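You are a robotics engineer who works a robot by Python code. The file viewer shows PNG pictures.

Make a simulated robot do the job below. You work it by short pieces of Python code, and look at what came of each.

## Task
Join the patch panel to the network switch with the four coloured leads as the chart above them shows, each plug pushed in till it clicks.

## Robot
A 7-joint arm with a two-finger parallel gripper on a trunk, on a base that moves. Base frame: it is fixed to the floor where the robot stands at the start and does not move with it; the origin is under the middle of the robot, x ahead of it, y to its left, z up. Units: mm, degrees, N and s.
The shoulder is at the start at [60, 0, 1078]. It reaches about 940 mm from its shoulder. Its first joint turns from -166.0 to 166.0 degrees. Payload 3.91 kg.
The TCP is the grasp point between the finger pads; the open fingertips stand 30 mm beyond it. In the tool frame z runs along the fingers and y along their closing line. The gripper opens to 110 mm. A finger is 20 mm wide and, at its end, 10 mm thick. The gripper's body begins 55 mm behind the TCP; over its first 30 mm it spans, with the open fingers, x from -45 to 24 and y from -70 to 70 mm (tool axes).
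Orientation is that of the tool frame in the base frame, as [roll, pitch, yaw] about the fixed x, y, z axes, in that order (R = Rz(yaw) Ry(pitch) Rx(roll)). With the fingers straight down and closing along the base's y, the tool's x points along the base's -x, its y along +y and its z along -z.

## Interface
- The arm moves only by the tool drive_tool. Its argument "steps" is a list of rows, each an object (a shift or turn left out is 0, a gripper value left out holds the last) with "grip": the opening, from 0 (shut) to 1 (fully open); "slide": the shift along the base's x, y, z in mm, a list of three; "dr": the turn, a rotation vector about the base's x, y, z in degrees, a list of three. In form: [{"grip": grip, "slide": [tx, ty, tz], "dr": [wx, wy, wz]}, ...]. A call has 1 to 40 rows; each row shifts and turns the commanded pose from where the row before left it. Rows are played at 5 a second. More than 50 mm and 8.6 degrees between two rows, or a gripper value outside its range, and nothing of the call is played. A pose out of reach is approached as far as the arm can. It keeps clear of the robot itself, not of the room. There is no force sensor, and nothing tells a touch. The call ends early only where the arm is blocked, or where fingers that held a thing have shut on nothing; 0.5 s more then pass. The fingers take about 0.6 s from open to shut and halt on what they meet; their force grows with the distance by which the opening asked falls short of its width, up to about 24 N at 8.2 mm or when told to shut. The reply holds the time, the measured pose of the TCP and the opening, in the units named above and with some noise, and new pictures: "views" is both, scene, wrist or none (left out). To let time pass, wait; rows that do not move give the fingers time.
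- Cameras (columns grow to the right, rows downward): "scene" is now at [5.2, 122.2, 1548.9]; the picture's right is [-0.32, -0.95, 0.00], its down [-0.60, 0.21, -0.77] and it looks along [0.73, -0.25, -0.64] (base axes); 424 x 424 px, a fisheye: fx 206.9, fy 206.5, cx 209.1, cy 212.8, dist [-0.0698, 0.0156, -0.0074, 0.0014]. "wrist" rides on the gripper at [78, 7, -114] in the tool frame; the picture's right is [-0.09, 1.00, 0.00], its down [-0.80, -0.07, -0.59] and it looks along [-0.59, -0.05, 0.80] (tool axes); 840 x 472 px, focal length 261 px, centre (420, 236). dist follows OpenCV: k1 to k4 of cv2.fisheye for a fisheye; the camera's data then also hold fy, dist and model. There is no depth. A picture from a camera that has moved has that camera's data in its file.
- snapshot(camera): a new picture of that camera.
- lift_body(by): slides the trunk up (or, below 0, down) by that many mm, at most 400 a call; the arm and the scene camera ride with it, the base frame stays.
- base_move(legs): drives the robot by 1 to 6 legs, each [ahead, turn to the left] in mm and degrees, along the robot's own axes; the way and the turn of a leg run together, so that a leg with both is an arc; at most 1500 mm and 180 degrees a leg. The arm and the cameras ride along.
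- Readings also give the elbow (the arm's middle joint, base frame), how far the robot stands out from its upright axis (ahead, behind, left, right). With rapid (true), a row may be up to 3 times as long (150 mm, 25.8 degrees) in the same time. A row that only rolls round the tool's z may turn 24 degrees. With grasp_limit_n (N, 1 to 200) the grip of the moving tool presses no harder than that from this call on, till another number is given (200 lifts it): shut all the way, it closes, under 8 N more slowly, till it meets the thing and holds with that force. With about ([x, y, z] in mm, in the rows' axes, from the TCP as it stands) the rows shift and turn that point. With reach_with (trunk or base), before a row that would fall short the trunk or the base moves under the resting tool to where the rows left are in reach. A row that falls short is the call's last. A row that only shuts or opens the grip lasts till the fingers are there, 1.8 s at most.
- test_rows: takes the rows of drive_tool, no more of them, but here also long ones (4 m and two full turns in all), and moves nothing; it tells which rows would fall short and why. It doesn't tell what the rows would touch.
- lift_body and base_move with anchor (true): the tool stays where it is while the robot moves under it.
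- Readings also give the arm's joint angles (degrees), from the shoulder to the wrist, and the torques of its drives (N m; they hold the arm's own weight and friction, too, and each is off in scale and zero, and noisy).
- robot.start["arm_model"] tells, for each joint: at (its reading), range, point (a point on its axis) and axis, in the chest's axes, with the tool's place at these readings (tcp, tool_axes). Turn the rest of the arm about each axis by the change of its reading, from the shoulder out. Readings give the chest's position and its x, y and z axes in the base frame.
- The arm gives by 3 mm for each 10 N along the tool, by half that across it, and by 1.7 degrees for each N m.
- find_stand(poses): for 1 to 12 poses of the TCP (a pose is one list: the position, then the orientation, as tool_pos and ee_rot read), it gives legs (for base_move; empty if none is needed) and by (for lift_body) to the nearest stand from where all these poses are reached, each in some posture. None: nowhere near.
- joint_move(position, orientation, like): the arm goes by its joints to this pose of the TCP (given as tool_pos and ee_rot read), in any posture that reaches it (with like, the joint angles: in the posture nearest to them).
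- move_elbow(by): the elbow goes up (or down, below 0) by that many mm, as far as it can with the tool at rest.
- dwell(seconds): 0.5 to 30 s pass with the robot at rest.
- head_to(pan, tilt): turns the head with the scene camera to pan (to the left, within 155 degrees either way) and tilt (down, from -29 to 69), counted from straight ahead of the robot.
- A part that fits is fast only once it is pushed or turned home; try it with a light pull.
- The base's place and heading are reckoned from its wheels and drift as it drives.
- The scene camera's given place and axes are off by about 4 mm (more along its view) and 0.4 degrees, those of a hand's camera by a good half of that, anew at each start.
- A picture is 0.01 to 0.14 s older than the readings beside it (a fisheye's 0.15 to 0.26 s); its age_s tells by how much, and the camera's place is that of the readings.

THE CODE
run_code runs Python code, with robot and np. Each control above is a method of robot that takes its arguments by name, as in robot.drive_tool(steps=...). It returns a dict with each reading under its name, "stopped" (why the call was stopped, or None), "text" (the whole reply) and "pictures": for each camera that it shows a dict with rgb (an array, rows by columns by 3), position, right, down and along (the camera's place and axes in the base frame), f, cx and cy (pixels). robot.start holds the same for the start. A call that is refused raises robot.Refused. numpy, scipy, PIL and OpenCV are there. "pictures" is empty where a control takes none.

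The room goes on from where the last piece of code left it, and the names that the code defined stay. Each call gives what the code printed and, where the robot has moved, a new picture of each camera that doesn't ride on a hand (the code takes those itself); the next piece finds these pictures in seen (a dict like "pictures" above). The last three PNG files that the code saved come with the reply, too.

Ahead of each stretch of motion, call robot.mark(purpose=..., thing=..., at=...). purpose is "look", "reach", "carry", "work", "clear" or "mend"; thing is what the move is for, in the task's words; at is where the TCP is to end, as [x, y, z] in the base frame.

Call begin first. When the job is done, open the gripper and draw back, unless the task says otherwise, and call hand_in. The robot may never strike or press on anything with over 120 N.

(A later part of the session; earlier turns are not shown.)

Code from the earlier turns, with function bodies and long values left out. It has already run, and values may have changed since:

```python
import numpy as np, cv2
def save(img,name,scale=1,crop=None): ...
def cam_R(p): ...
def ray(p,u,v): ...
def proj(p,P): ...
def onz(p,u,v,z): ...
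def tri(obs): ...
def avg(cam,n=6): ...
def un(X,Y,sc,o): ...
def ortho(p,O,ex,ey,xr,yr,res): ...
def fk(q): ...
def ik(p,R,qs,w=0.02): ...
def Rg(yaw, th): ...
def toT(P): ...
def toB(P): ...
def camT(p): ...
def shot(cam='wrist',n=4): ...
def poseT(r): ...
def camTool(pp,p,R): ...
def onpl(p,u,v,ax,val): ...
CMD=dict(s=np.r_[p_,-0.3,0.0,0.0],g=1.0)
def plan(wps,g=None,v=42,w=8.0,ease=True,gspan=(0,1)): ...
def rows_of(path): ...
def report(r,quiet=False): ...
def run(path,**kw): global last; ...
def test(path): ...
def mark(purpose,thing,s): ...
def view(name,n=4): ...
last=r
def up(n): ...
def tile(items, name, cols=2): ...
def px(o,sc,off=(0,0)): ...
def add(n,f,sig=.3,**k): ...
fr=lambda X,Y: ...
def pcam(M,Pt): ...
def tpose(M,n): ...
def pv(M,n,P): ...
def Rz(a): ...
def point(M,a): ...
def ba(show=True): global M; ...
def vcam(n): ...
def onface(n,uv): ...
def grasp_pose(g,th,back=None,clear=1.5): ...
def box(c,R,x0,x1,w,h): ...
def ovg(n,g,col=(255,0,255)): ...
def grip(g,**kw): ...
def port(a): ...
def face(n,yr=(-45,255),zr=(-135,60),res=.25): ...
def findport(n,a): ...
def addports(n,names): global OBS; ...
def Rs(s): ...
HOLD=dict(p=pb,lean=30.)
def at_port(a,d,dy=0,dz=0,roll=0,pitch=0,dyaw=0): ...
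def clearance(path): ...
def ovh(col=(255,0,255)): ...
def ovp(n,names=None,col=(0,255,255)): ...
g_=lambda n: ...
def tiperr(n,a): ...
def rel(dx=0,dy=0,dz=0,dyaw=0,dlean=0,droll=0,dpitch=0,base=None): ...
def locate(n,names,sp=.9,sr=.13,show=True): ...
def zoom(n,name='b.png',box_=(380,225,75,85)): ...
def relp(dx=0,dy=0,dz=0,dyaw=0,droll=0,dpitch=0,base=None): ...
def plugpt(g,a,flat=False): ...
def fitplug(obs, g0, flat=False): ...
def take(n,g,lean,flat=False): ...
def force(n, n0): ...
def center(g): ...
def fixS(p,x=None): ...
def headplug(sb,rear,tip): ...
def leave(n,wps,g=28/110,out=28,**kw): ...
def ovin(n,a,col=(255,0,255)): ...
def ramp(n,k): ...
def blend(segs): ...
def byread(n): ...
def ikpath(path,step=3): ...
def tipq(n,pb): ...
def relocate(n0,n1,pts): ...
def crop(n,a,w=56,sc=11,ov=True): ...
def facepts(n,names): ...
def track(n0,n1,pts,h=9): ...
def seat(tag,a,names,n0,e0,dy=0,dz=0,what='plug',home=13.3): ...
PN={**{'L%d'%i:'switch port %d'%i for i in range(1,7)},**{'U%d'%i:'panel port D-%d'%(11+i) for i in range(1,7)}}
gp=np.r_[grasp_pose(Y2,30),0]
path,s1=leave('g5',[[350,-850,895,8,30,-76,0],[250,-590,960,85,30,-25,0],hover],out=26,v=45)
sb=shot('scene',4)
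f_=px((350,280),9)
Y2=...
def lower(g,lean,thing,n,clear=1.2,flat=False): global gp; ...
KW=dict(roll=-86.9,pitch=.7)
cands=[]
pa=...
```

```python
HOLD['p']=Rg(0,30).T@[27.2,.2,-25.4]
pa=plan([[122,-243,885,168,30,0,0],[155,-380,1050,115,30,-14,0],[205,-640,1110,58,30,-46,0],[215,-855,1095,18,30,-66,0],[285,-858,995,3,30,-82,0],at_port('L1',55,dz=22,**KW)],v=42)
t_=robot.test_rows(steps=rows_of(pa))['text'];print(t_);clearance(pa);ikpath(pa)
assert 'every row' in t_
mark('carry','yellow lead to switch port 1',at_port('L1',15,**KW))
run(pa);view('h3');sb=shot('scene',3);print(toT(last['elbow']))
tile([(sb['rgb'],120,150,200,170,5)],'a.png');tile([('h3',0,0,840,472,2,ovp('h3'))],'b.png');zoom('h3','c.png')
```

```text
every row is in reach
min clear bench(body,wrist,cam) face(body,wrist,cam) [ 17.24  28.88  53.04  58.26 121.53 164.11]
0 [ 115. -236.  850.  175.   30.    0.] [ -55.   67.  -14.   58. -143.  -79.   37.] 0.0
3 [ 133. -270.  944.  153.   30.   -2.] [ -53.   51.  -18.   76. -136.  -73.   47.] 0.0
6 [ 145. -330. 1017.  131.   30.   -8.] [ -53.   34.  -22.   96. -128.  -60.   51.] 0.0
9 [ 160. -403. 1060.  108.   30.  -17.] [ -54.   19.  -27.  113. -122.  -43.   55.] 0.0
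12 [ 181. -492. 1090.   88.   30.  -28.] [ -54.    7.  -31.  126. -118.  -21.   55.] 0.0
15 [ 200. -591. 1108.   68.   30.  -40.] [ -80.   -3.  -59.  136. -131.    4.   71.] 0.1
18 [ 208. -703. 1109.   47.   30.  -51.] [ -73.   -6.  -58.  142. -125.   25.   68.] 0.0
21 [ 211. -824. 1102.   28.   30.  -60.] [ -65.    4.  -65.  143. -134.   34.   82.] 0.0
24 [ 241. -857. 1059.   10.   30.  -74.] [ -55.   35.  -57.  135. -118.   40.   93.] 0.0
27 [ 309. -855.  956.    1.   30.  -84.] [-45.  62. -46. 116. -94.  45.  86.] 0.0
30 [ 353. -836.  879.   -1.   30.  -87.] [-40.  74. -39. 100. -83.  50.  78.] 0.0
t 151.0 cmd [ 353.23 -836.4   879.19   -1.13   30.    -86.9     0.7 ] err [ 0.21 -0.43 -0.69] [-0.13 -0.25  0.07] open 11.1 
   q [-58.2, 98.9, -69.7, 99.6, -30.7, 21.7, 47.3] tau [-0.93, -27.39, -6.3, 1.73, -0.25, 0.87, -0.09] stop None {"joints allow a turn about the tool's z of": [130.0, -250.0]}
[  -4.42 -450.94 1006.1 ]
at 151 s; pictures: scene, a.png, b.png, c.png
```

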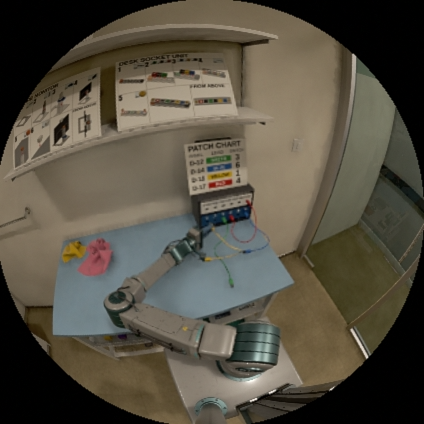

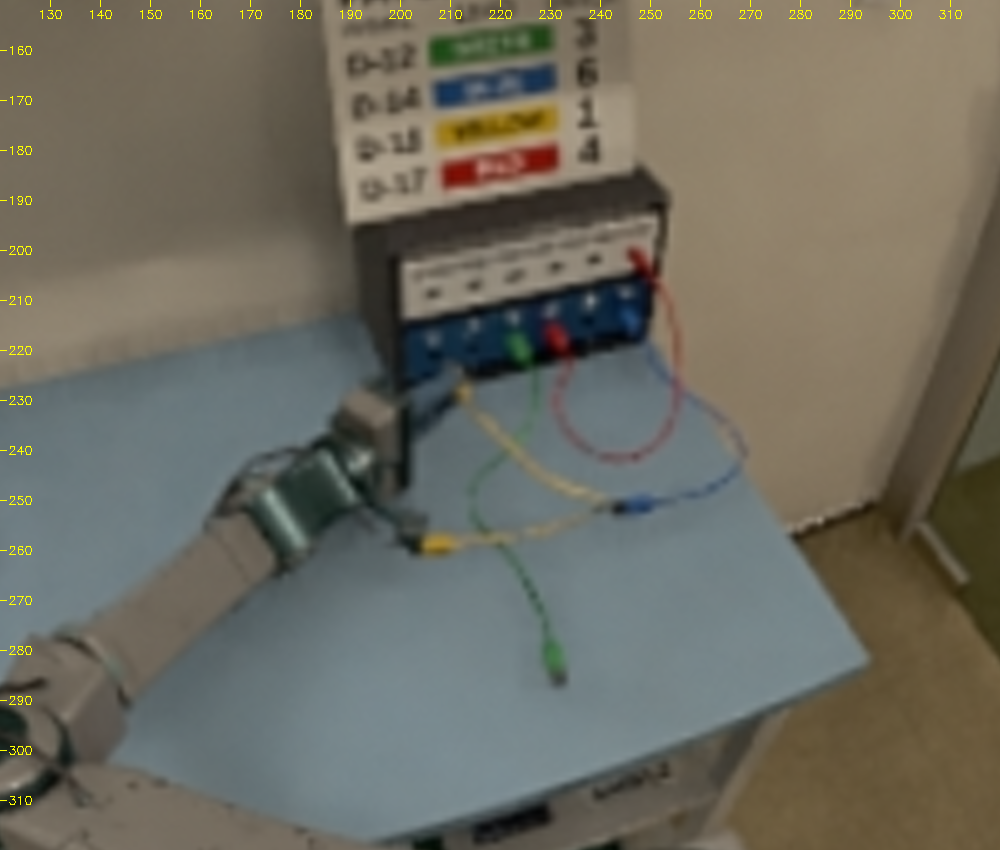

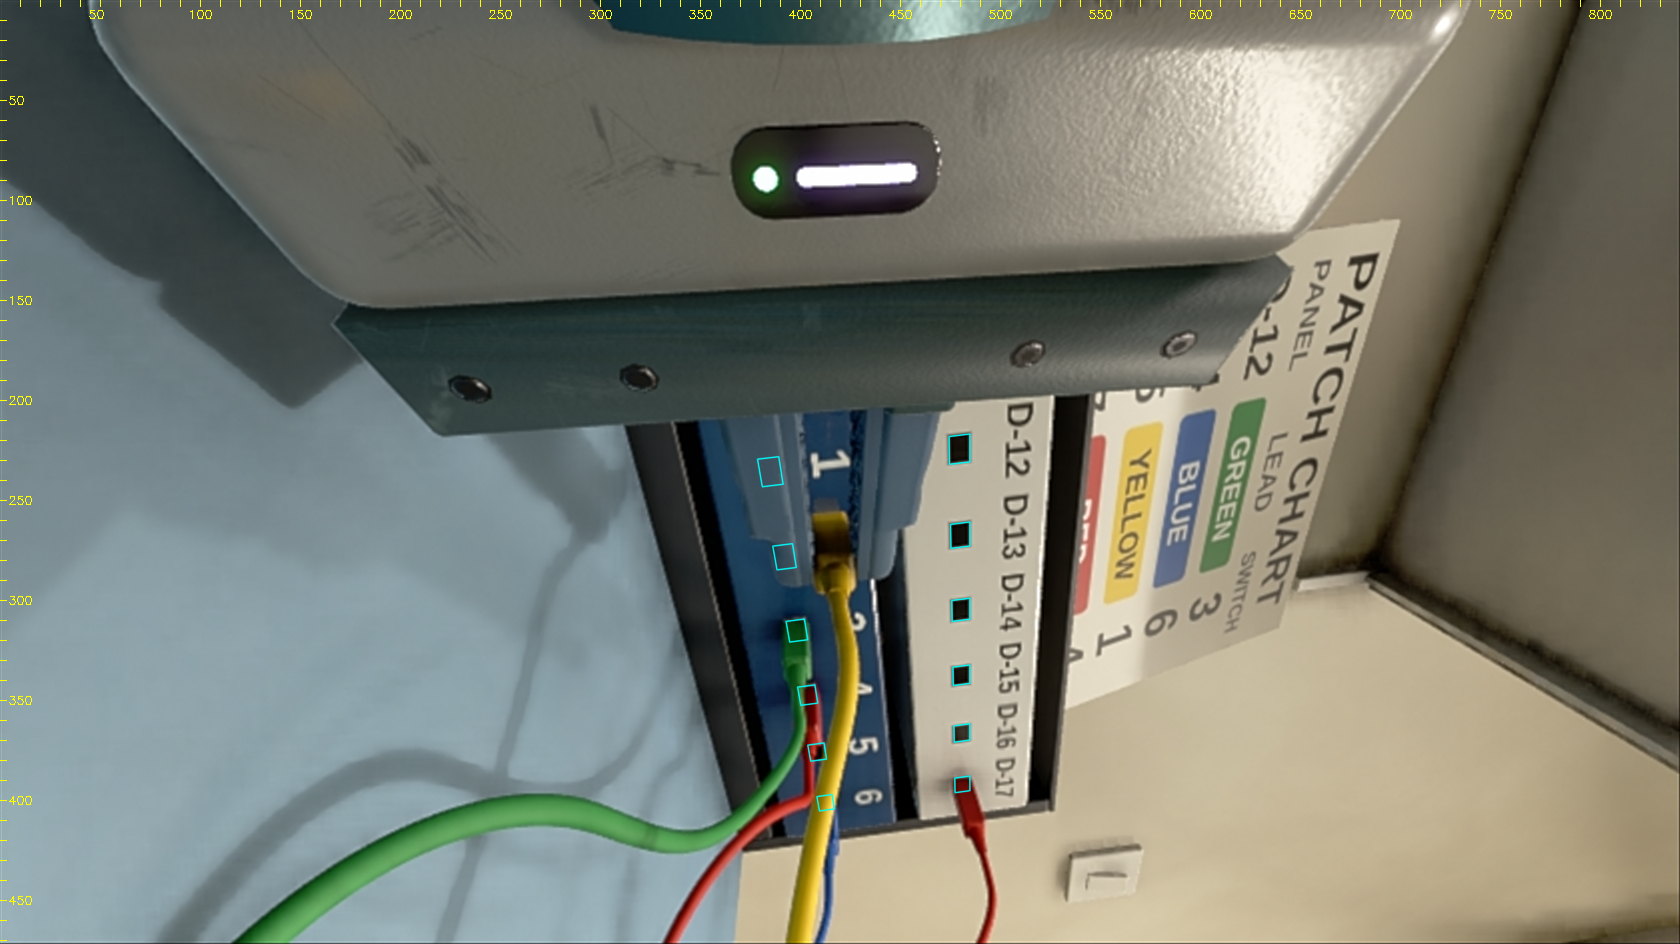

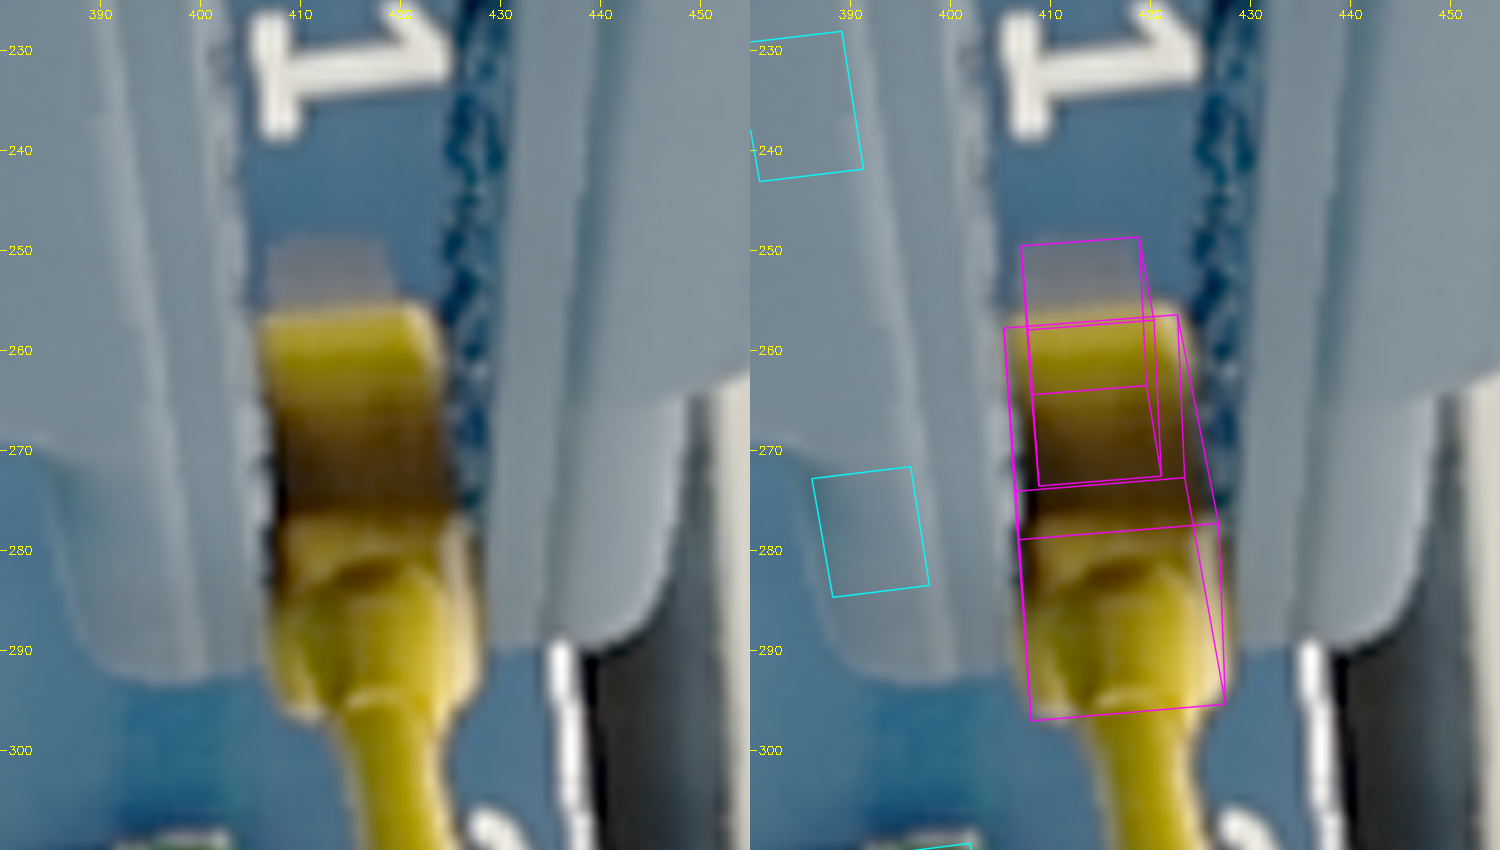

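```python
NM=['U1','U2','U3','U4'];locate('h3',NM)
run(plan([at_port('L1',30,dy=.3,dz=.8,**KW),at_port('L1',19,dy=.3,dz=-.2,**KW)],v=12));view('h4')
locate('h4',NM);e=tiperr('h4','L1');zoom('h4');force('h4','h3');tile([('h4',0,0,840,472,1.5,ovp('h4'))],'a.png')
```

```text
h3 dev [ 0.58 -0.75 -0.17 -0.11 -0.27  0.08] res px 0.03 [8, 5, 4, 5]
t 152.6 cmd [ 389.22 -836.8   856.99   -1.13   30.    -86.9     0.7 ] err [-1.71  0.07  0.71] [ 0.01 -0.29  0.17] open 11.1 
   q [-53.1, 99.8, -68.8, 90.4, -30.1, 26.2, 45.9] tau [-0.7, -28.11, -6.33, 0.75, -0.5, 0.83, 0.01] stop None {"joints allow a turn about the tool's z of": [130.0, -240.0]}
h4 dev [-0.7  -0.59  1.01 -0.06 -0.28  0.19] res px 0.05 [8, 7, 7, 8]
tip rel port [-5.88 -0.13  0.83] axis deg [ 0.25 -0.41]
force N [1.34 0.33 0.44]
at 153 s; pictures: scene, b.png, a.png
```

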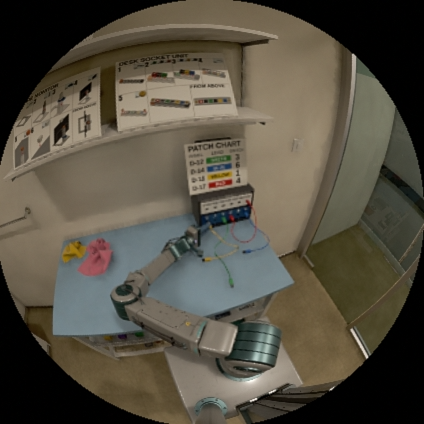

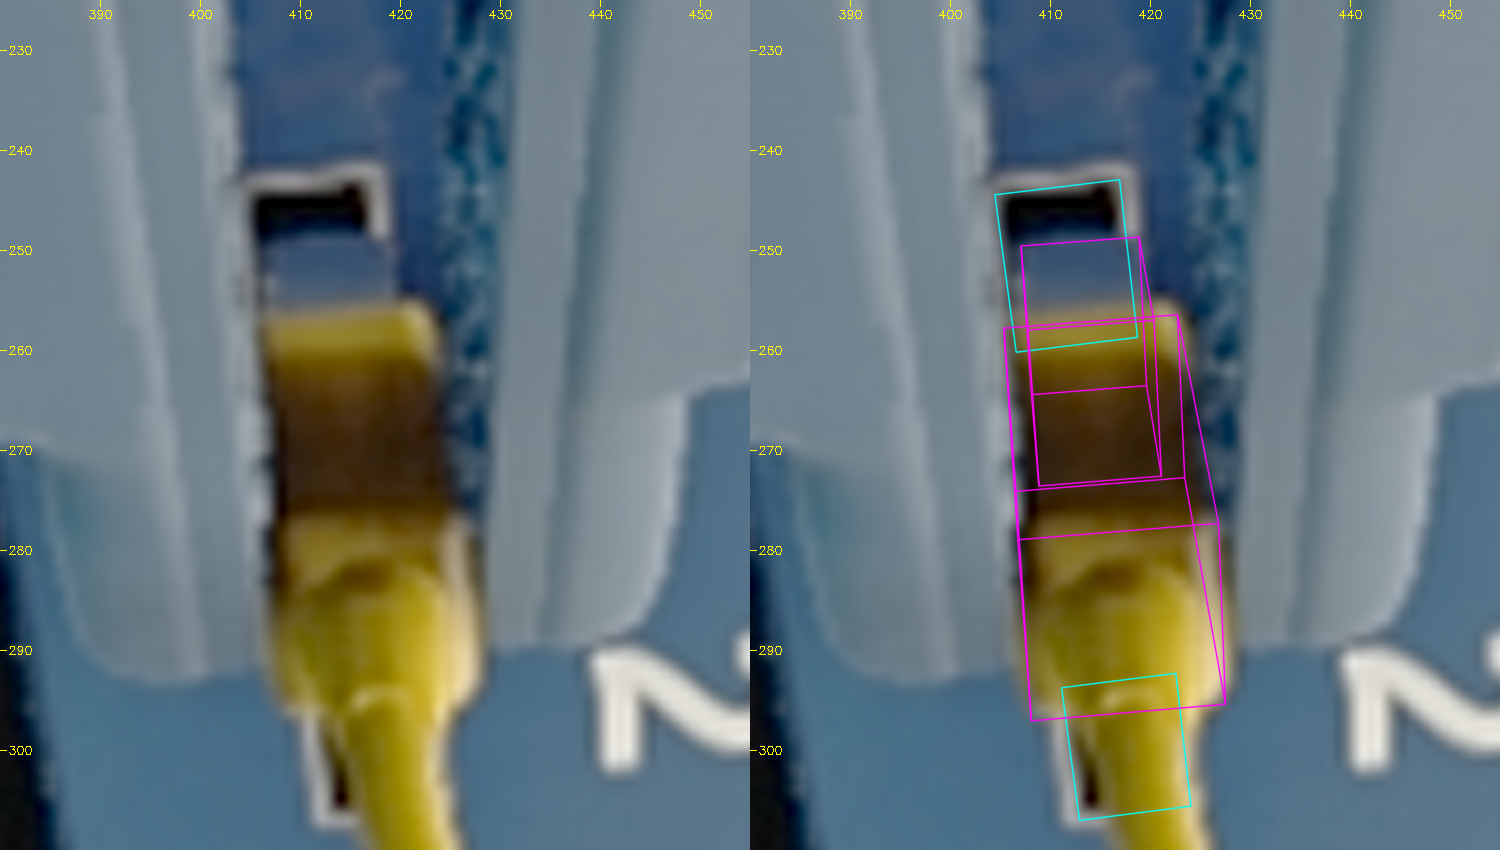

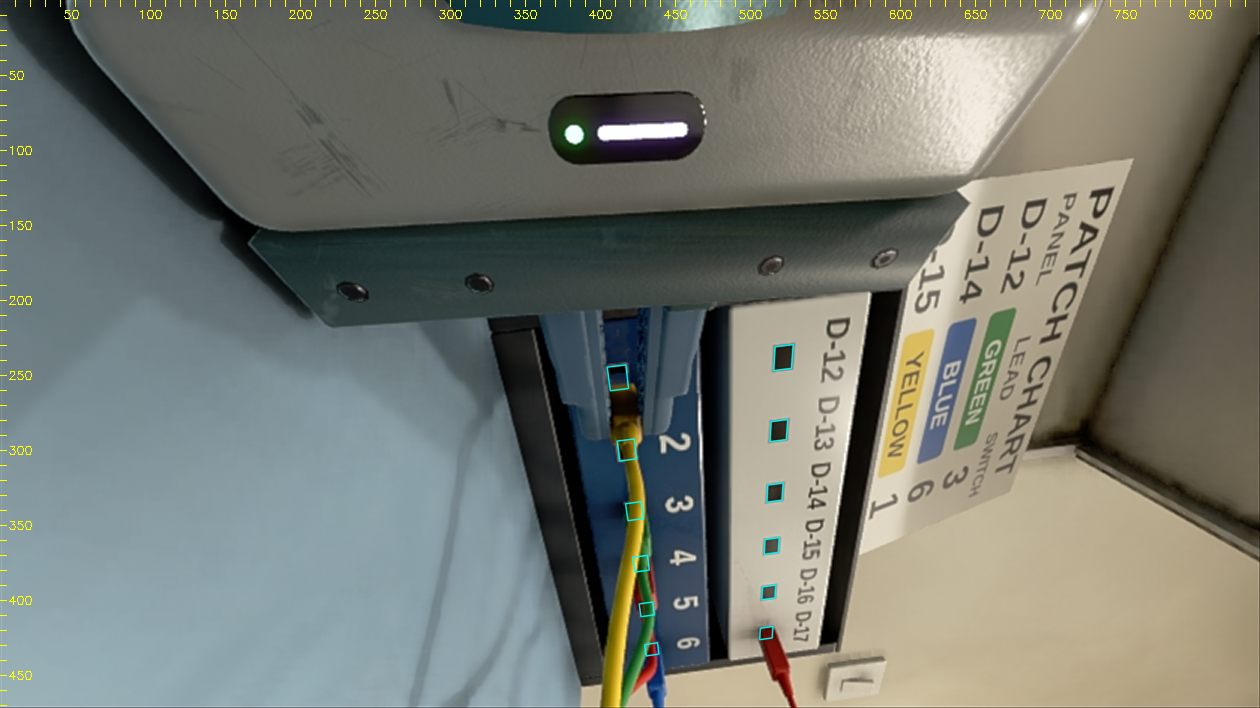

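```python
PURP='work'
ok=seat('h5','L1',NM,'h4',e[0],dy=.7,dz=-.7,what='yellow plug',home=13.0)
sb=shot('scene',5);tile([(sb['rgb'],180,200,100,95,10)],'a.png')
```

```text
t 154.1 cmd [ 400.11 -836.32  856.29   -1.13   30.    -86.9     0.7 ] err [-4.74  0.53 -1.09] [-0.31 -0.35 -0.14] open 11.1 
   q [-51.7, 99.6, -68.5, 87.7, -30.0, 28.1, 45.1] tau [-0.43, -29.16, -6.82, -0.19, -0.87, -0.2, -0.03] stop None {"joints allow a turn about the tool's z of": [170.0, -240.0]}
h5a dev [-3.75  0.27  0.68 -0.33 -0.34 -0.09] res px 0.07 [9, 8, 6, 8]
tip rel port [ 1.82  1.17 -0.03] axis deg [-0.03 -0.34]
force N [ 6.44 -2.24 -1.3 ]
t 155.4 cmd [ 415.41 -836.62  856.29   -1.13   30.    -86.9     0.7 ] err [-10.17   1.38   1.21] [-0.18 -0.16 -0.93] open 11.1 
   q [-49.8, 98.9, -67.9, 84.6, -29.8, 30.3, 43.5] tau [0.16, -34.82, -9.64, -3.66, -2.75, -1.64, -0.06] stop None {"joints allow a turn about the tool's z of": [170.0, -240.0]}
h5b dev [-9.18  0.38  0.96 -0.15 -0.15 -0.88] res px 0.05 [10, 8, 8, 8]
tip rel port [11.33  0.62  0.03] axis deg [-0.82 -0.54]
force N [21.17 -4.88  1.5 ]
t 156.5 cmd [ 403.74 -836.39  856.29   -1.13   30.    -86.9     0.7 ] err [ 2.05  0.9  -0.39] [-0.13 -0.25  0.27] open 11.1 
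   q [-50.9, 99.6, -68.8, 86.5, -30.2, 28.0, 44.8] tau [-1.22, -27.94, -5.53, 2.11, -0.07, 1.36, -0.02] stop None {"joints allow a turn about the tool's z of": [170.0, -240.0]}
h5c [ 1.84 -0.62  0.86 -0.12 -0.25  0.26] [-0.   0.1  0.   0.   0.  -0.  -0.  -0.1  0.  -0.  -0.  -0.  -0.   0.  -0.   0.1]
tip rel port [11.2   0.64 -0.01] axis deg [ 0.32 -0.44]
force N [-5.1   1.37 -0.13]
at 157 s; pictures: scene, b.png, a.png
```

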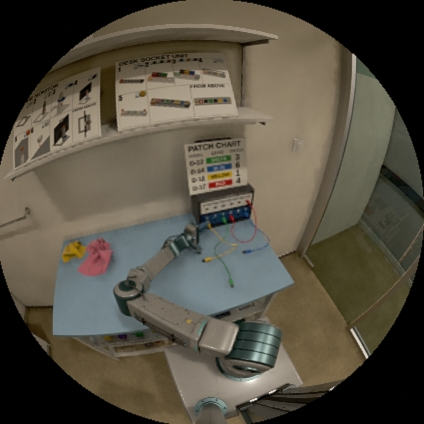

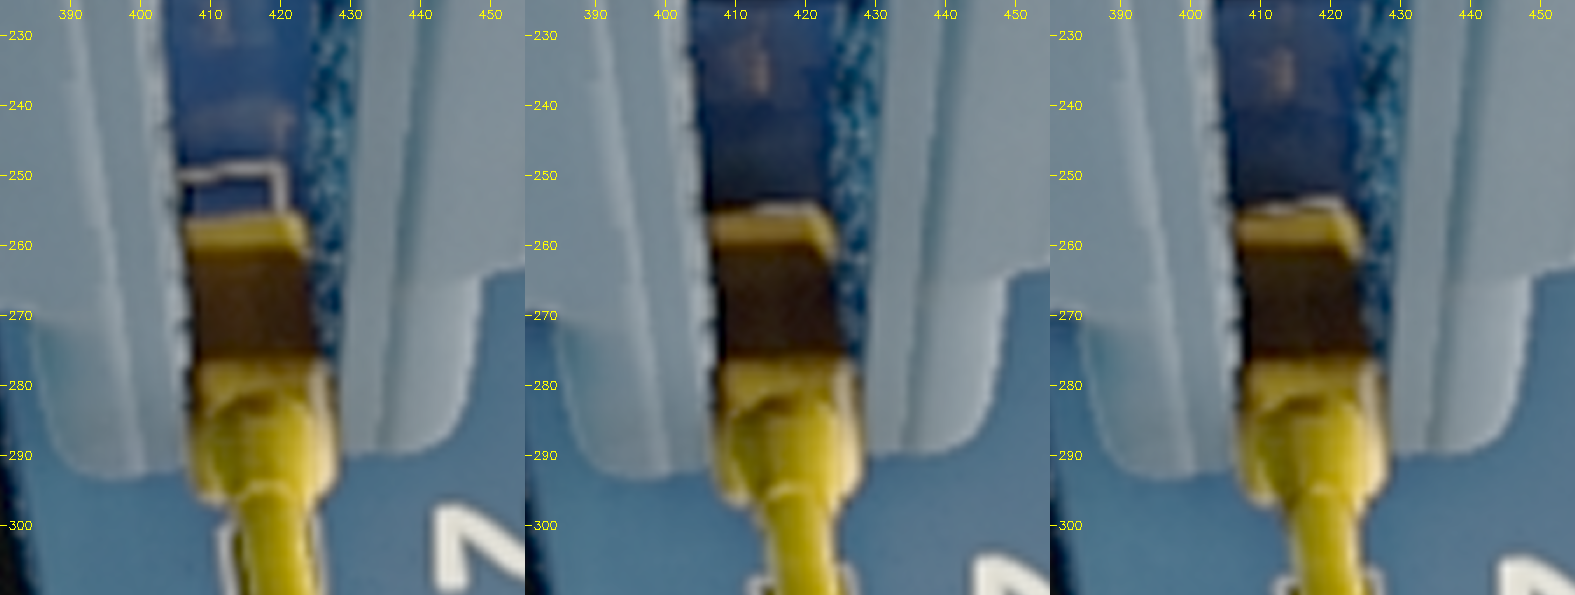

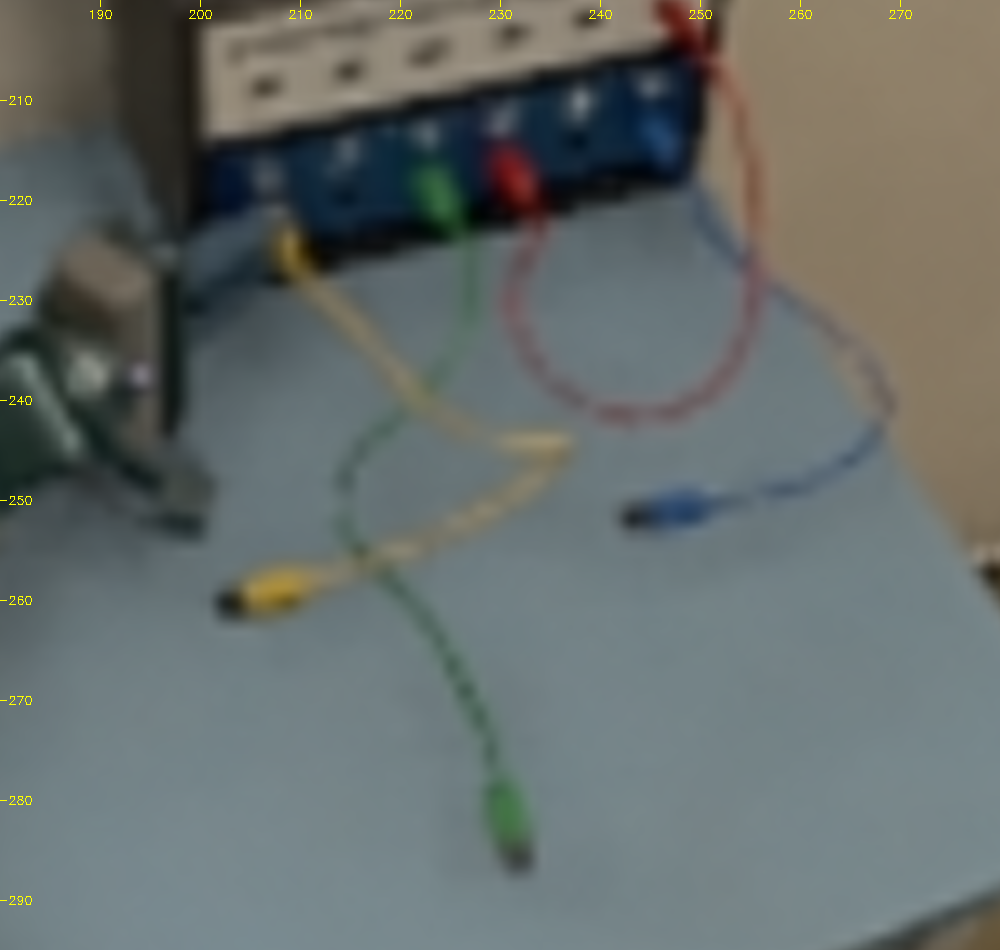

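```python
f_=px((180,200),10);Y1=headplug(sb,f_(305,584),f_(214,606))
gp=np.r_[grasp_pose(Y1,26),0];hover=gp.copy();hover[:3]+=[0,0,50]-8*Rz(Y1[2])[:,0]
path,s1=leave('h5c',[[350,-775,900,2,30,-72,0],[285,-775,945,28,28,-22,0],hover],out=26,v=40);ikpath(path,2)
```

```text
head plug [ 246.   -787.12   87.44] len 42.2
min clear bench(body,wrist,cam) face(body,wrist,cam) [  2.25   6.5   30.67  13.02  76.4  144.31]
20 every row is in reach
0 [ 405. -836.  856.   -1.   30.  -87.] [-50.  99. -68.  86. -30.  28.  44.] 0.0
2 [ 398. -822.  857.   -1.   30.  -87.] [-52.  99. -68.  87. -30.  29.  44.] 0.0
4 [ 361. -780.  888.    1.   30.  -77.] [-60.  89. -66.  99. -29.  22.  44.] 0.0
6 [ 334. -775.  913.    5.   30.  -62.] [-62.  77. -66. 112. -30.   7.  43.] 0.0
8 [ 315. -775.  929.   11.   29.  -48.] [-60.  63. -64. 120. -34.  -6.  39.] 0.0
10 [ 300. -775.  940.   18.   29.  -34.] [-51.  47. -58. 124. -45. -14.  36.] 0.0
12 [ 285. -775.  945.   28.   28.  -22.] [-37.  35. -48. 125. -67. -21.  43.] 0.0
14 [ 271. -780.  940.   41.   27.  -13.] [-29.  35. -46. 124. -87. -35.  47.] 0.0
16 [ 260. -791.  928.   55.   27.   -7.] [-22.  39. -45. 119. -99. -49.  44.] 0.0
18 [ 251. -805.  910.   70.   26.   -2.] [ -16.   44.  -43.  112. -109.  -60.   37.] 0.0
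20 [ 246. -818.  890.   84.   26.   -0.] [ -12.   48.  -42.  107. -116.  -65.   29.] 0.0
21 [ 245. -821.  885.   87.   26.    0.] [ -11.   49.  -41.  106. -117.  -66.   27.] 0.0
at 157 s; pictures: scene
```

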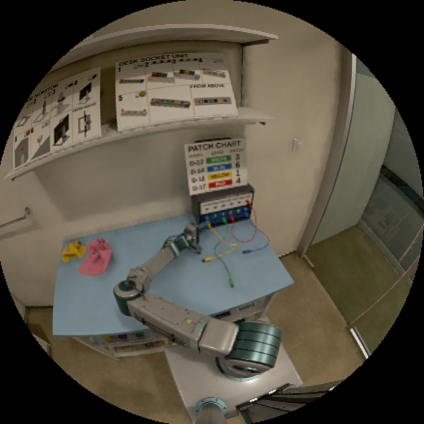

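```python
mark('clear','yellow plug in switch port 1',path[4][0])
run(path[:5]);view('h6',2)
mark('reach','yellow lead, second plug',gp)
run(path[5:]);view('i0');sb=shot('scene',4)
tile([('h6',0,130,840,342,1.5),('i0',0,130,840,342,1.5)],'a.png',1)
tile([('i0',350,280,150,110,9,ovg('i0',Y1))],'b.png');tile([(sb['rgb'],160,170,130,140,6)],'c.png')
```

```text
t 158.2 cmd [ 360.89 -780.21  888.02    0.72   30.    -77.37    0.15] err [-0.6  -0.94  0.18] [-0.02 -0.08  0.29] open 27.7 
   q [-60.8, 89.0, -66.4, 100.0, -28.9, 21.6, 43.9] tau [-0.54, -27.98, -6.21, 0.24, -0.26, 0.82, -0.09] stop None {"joints allow a turn about the tool's z of": [180.0, -240.0]}
t 162.1 cmd [ 244.5  -820.73  885.01   87.44   26.      0.      0.  ] err [-1.42 -1.2   0.99] [ 0.    0.09 -0.1 ] open 27.7 
   q [-5.8, 45.8, -33.1, 105.8, -122.4, -61.1, 30.0] tau [-1.66, -28.53, -2.07, -2.79, 0.55, -0.15, -0.04] stop None {"joints allow a turn about the tool's z of": [150.0, -230.0]}
at 162 s; pictures: scene, a.png, b.png, c.png
```

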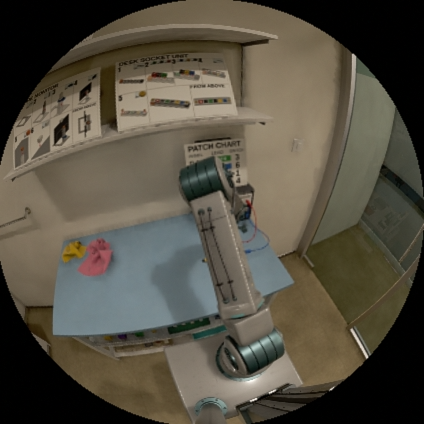

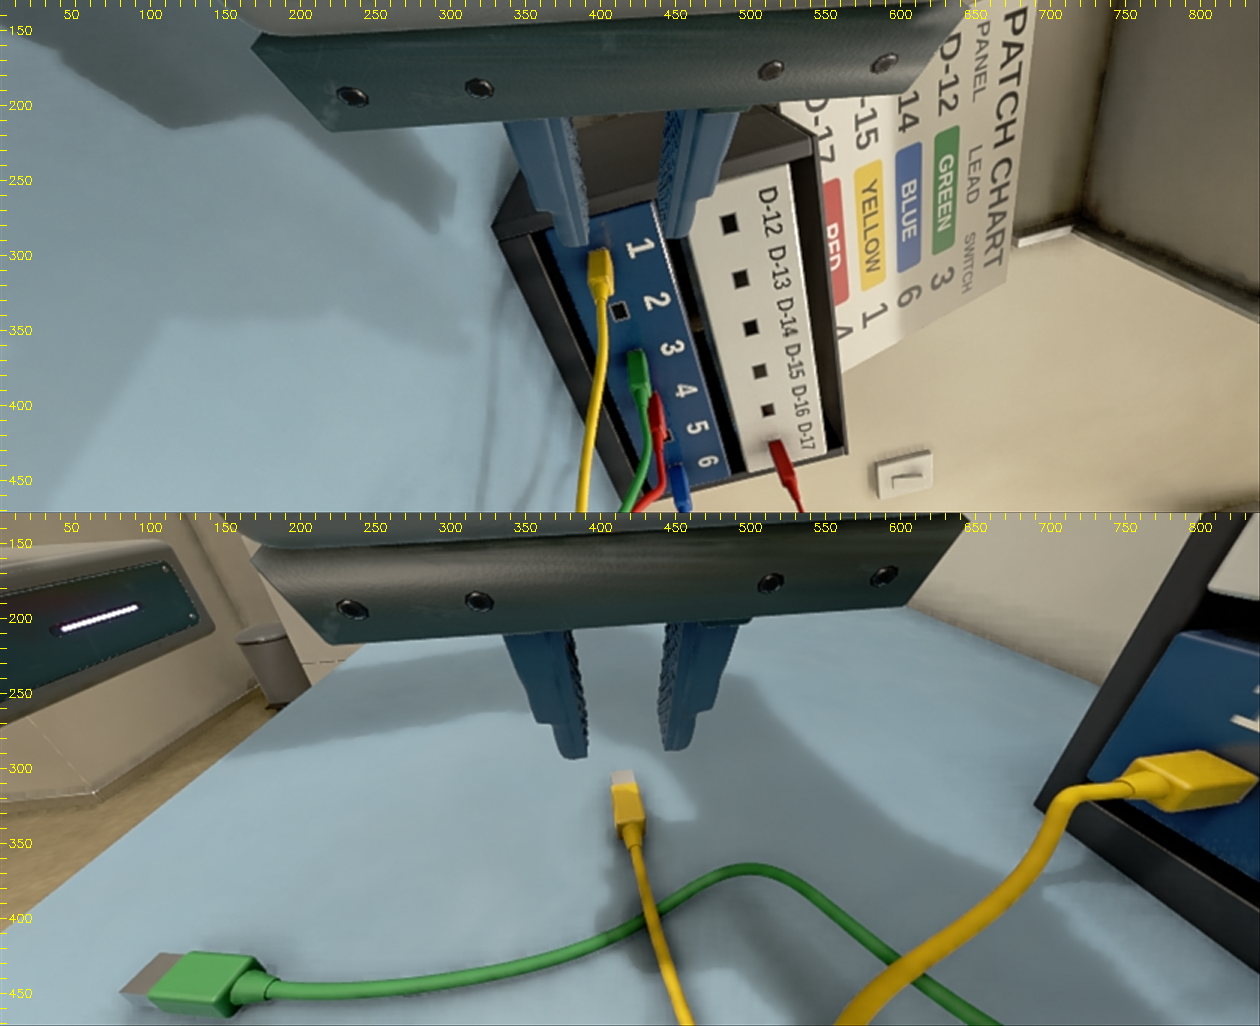

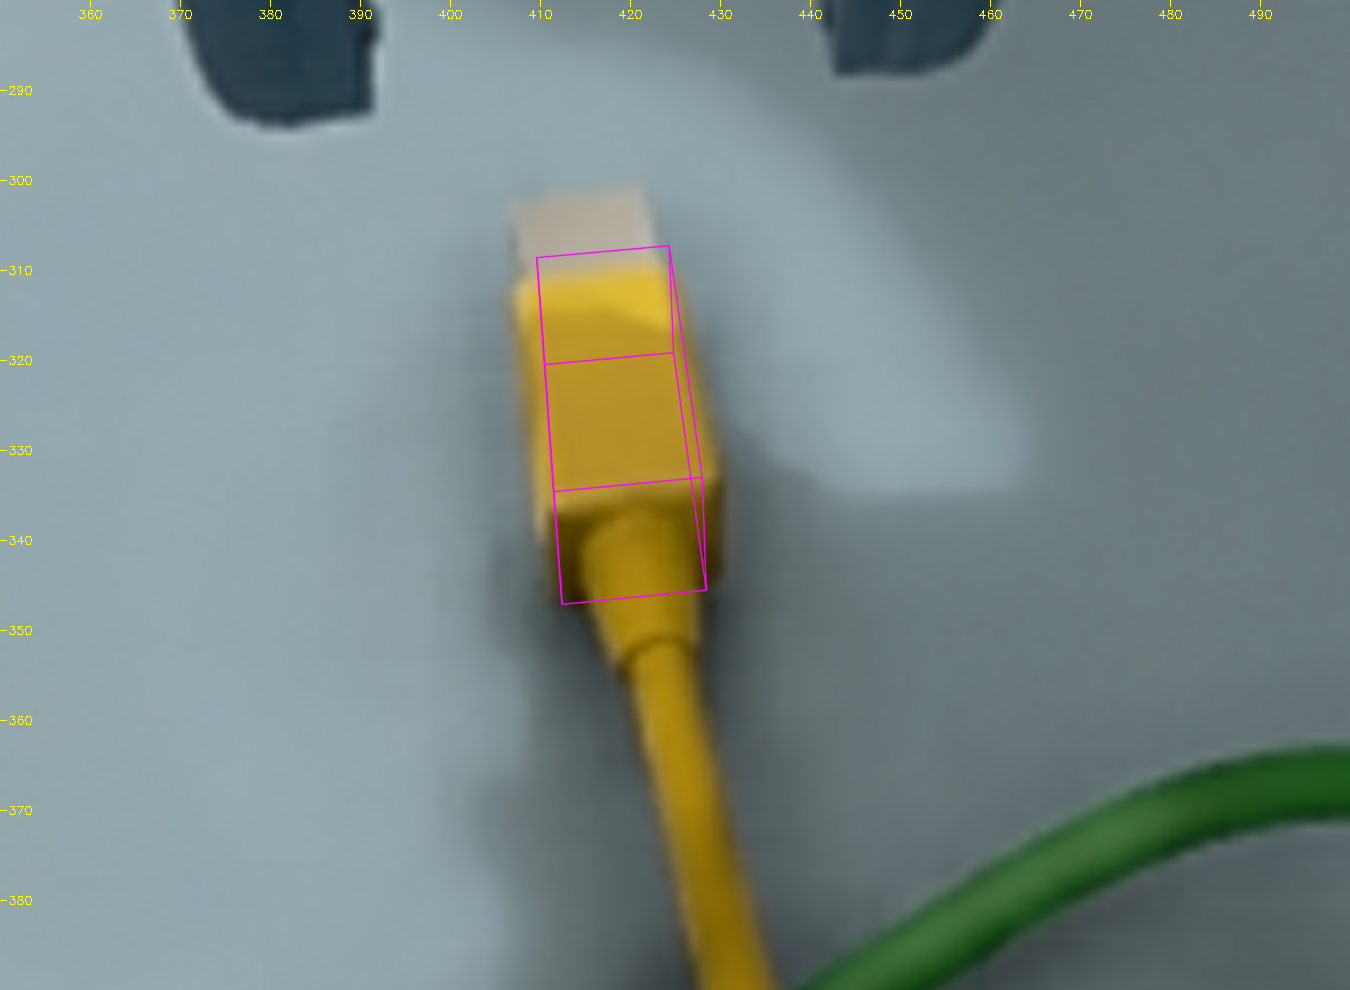

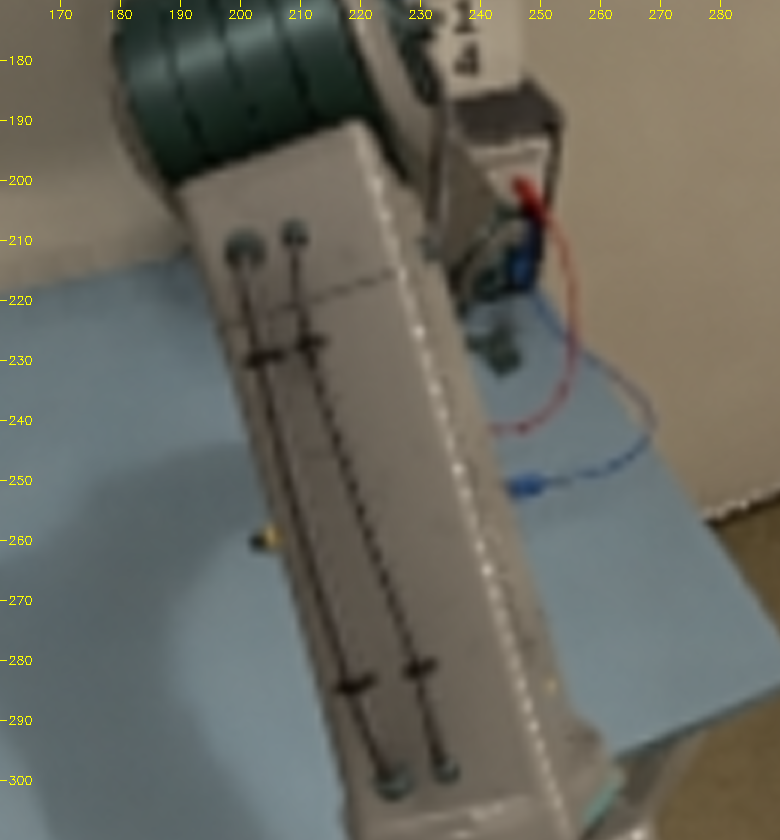

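```python
f_=px((350,280),9)
ob=[('i0',f_,dict(flt=(513,281),frt=(667,263),blt=(540,509),brt=(722,476),bld=(548,606),brd=(724,581)))]
fitplug(ob,Y1);Y1=fitplug(ob,Y1,True)
lower(Y1,26,'yellow lead, second plug','i1',clear=1.0,flat=True)
```

```text
plug [ 244.73 -787.88   90.85] flat False rms px 1.43
plug [ 244.79 -787.28   90.83] flat True rms px 0.88
t 163.5 cmd [ 245.16 -812.92  834.51   90.83   26.      0.      0.  ] err [ 0.06  0.49 -0.01] [-0.1   0.09  0.11] open 27.7 
   q [-4.5, 51.7, -29.8, 104.4, -119.6, -58.1, 24.6] tau [-0.68, -29.95, -1.53, -2.32, 0.47, -0.18, -0.02] stop None {"joints allow a turn about the tool's z of": [150.0, -230.0]}
in hand [ 25.61  -0.04 -26.86]
at 164 s; pictures: scene, a.png, b.png
```

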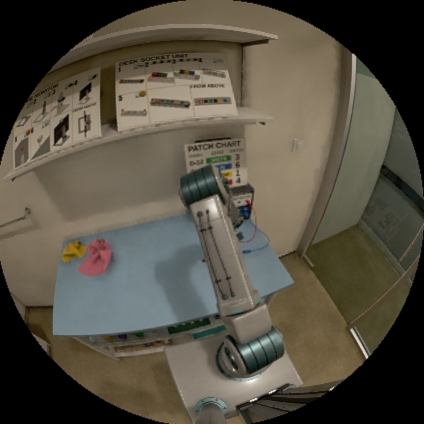

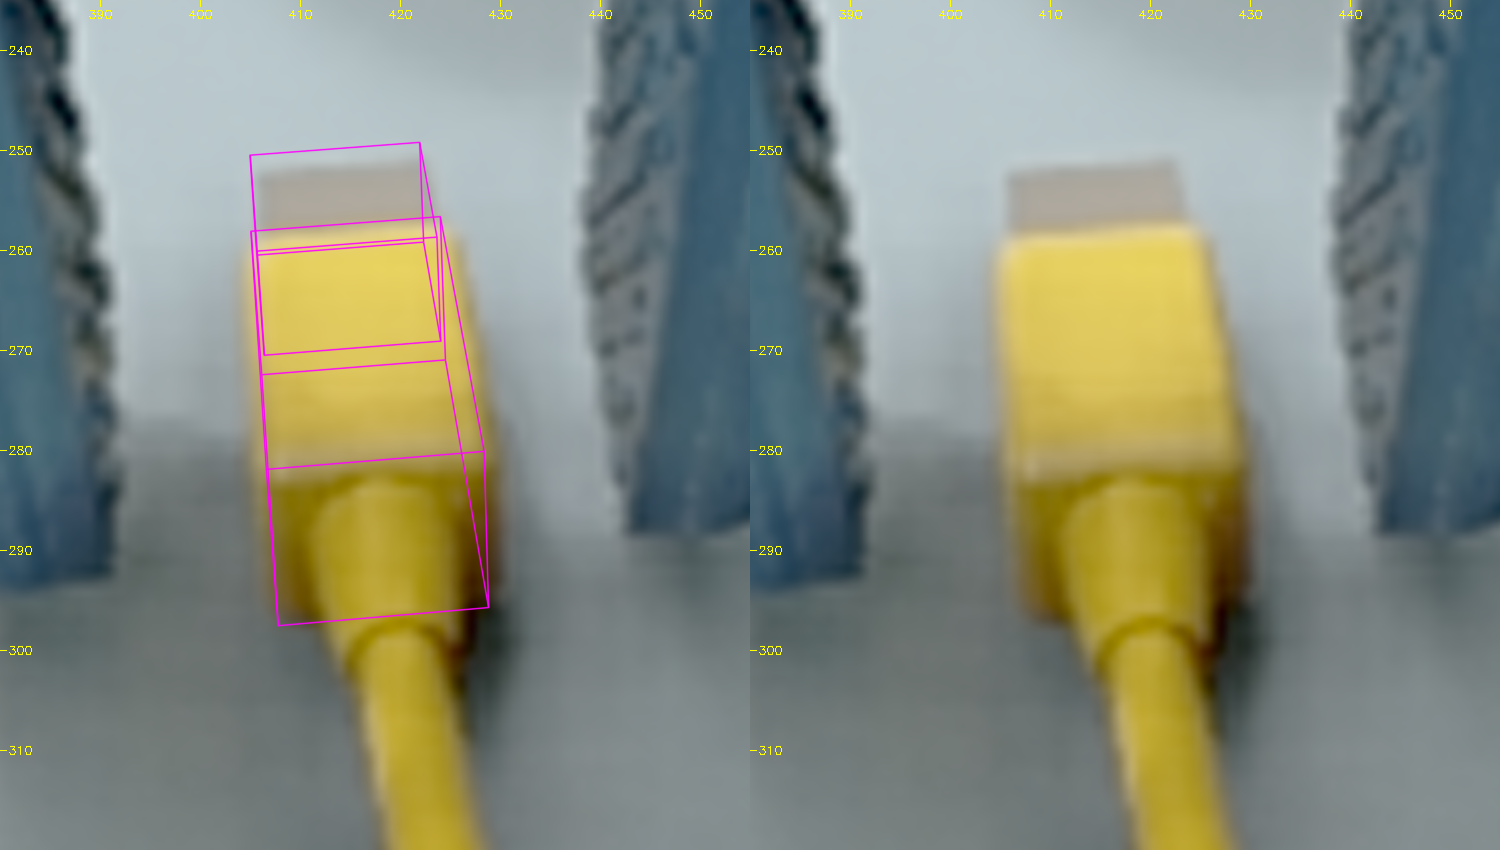

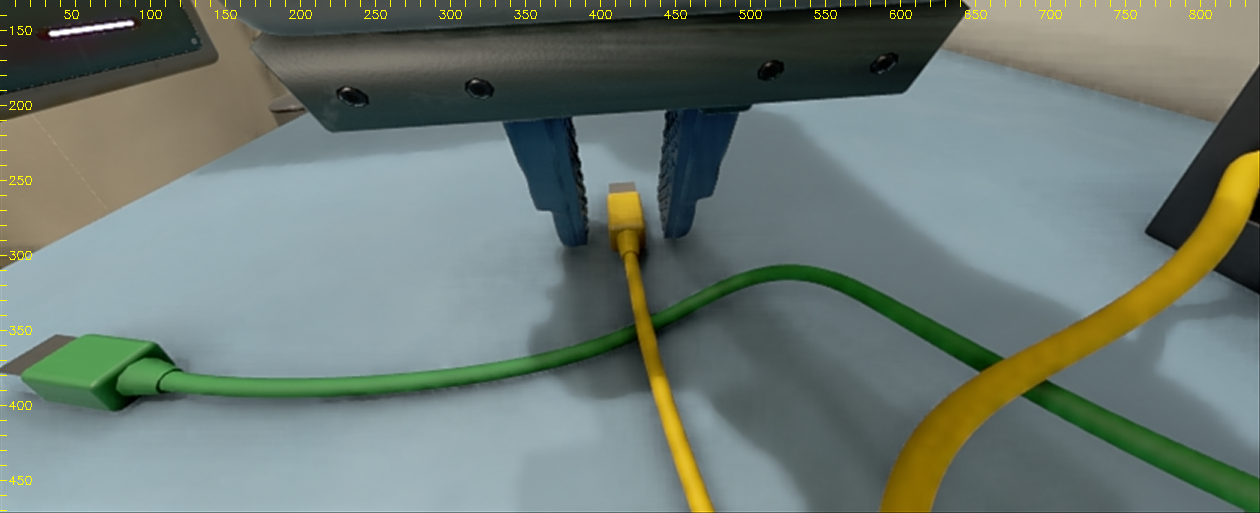

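```python
grip(0);view('i2')
def carry_up(a,wps,thing,n,dy=0,dz=.6,**kw):
    pa=plan(wps+[at_port(a,52,dy=dy,dz=dz+7,**kw),at_port(a,30,dy=dy,dz=dz+.3,**kw)],v=38)
    pa+=[(at_port(a,d,dy=dy,dz=dz,**kw),0.) for d in(23,19)]
    t_=robot.test_rows(steps=rows_of(pa))['text'];print(t_);clearance(pa);ikpath(pa)
    assert 'every row' in t_
    mark('carry','%s to %s'%(thing,PN[a]),at_port(a,15,**kw))
    run(pa);view(n);sb=shot('scene',3)
    tile([(sb['rgb'],170,150,150,170,5)],'a.png');tile([(n,0,0,840,472,2,ovp(n))],'b.png');zoom(n,'c.png')
carry_up('U4',[[247,-818,885,82,26,0,0],[285,-905,975,38,26,0,0]],'yellow lead','i3')
```

```text
t 164.1 cmd [ 245.16 -812.92  834.51   90.83   26.      0.      0.  ] err [ 0.44 -0.35  0.79] [-0.1   0.09  0.11] open 13.0 
   q [-4.5, 51.6, -29.8, 104.4, -119.7, -58.2, 24.7] tau [-1.16, -29.71, -1.88, -2.57, 0.4, -0.27, -0.01] stop None {"joints allow a turn about the tool's z of": [150.0, -230.0]}
every row is in reach
min clear bench(body,wrist,cam) face(body,wrist,cam) [ 15.26 171.86  96.52  24.62  77.92 151.22]
0 [ 245. -814.  849.   89.   26.    0.] [  -5.   50.  -31.  105. -120.  -59.   27.] 0.0
3 [ 254. -837.  926.   69.   26.    0.] [  -7.   41.  -37.  108. -118.  -59.   44.] 0.0
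6 [ 276. -887.  971.   46.   26.    0.] [  -7.   38.  -43.  106. -115.  -58.   62.] 0.0
9 [ 300. -934.  975.   24.   26.    0.] [  -8.   40.  -47.  104. -110.  -52.   79.] 0.0
12 [ 336. -982.  972.    1.   26.    0.] [  -8.   47.  -51.   97. -107.  -48.  102.] 0.0
15 [ 384. -988.  963.   -1.   26.    0.] [  -6.   53.  -51.   87. -108.  -49.  111.] 0.0
16 [ 388. -988.  963.   -1.   26.    0.] [  -6.   53.  -51.   86. -108.  -50.  111.] 0.0
t 167.9 cmd [ 387.81 -988.05  962.58   -1.13   26.      0.      0.  ] err [ 0.23 -0.23  0.72] [ 0.09 -0.    0.17] open 13.0 
   q [-6.3, 53.2, -50.3, 85.8, -108.4, -49.4, 111.2] tau [-1.2, -31.27, -3.7, -3.89, 0.65, 0.32, -0.02] stop None {"joints allow a turn about the tool's z of": [60.0, -310.0]}
at 168 s; pictures: scene, a.png, b.png, c.png
```

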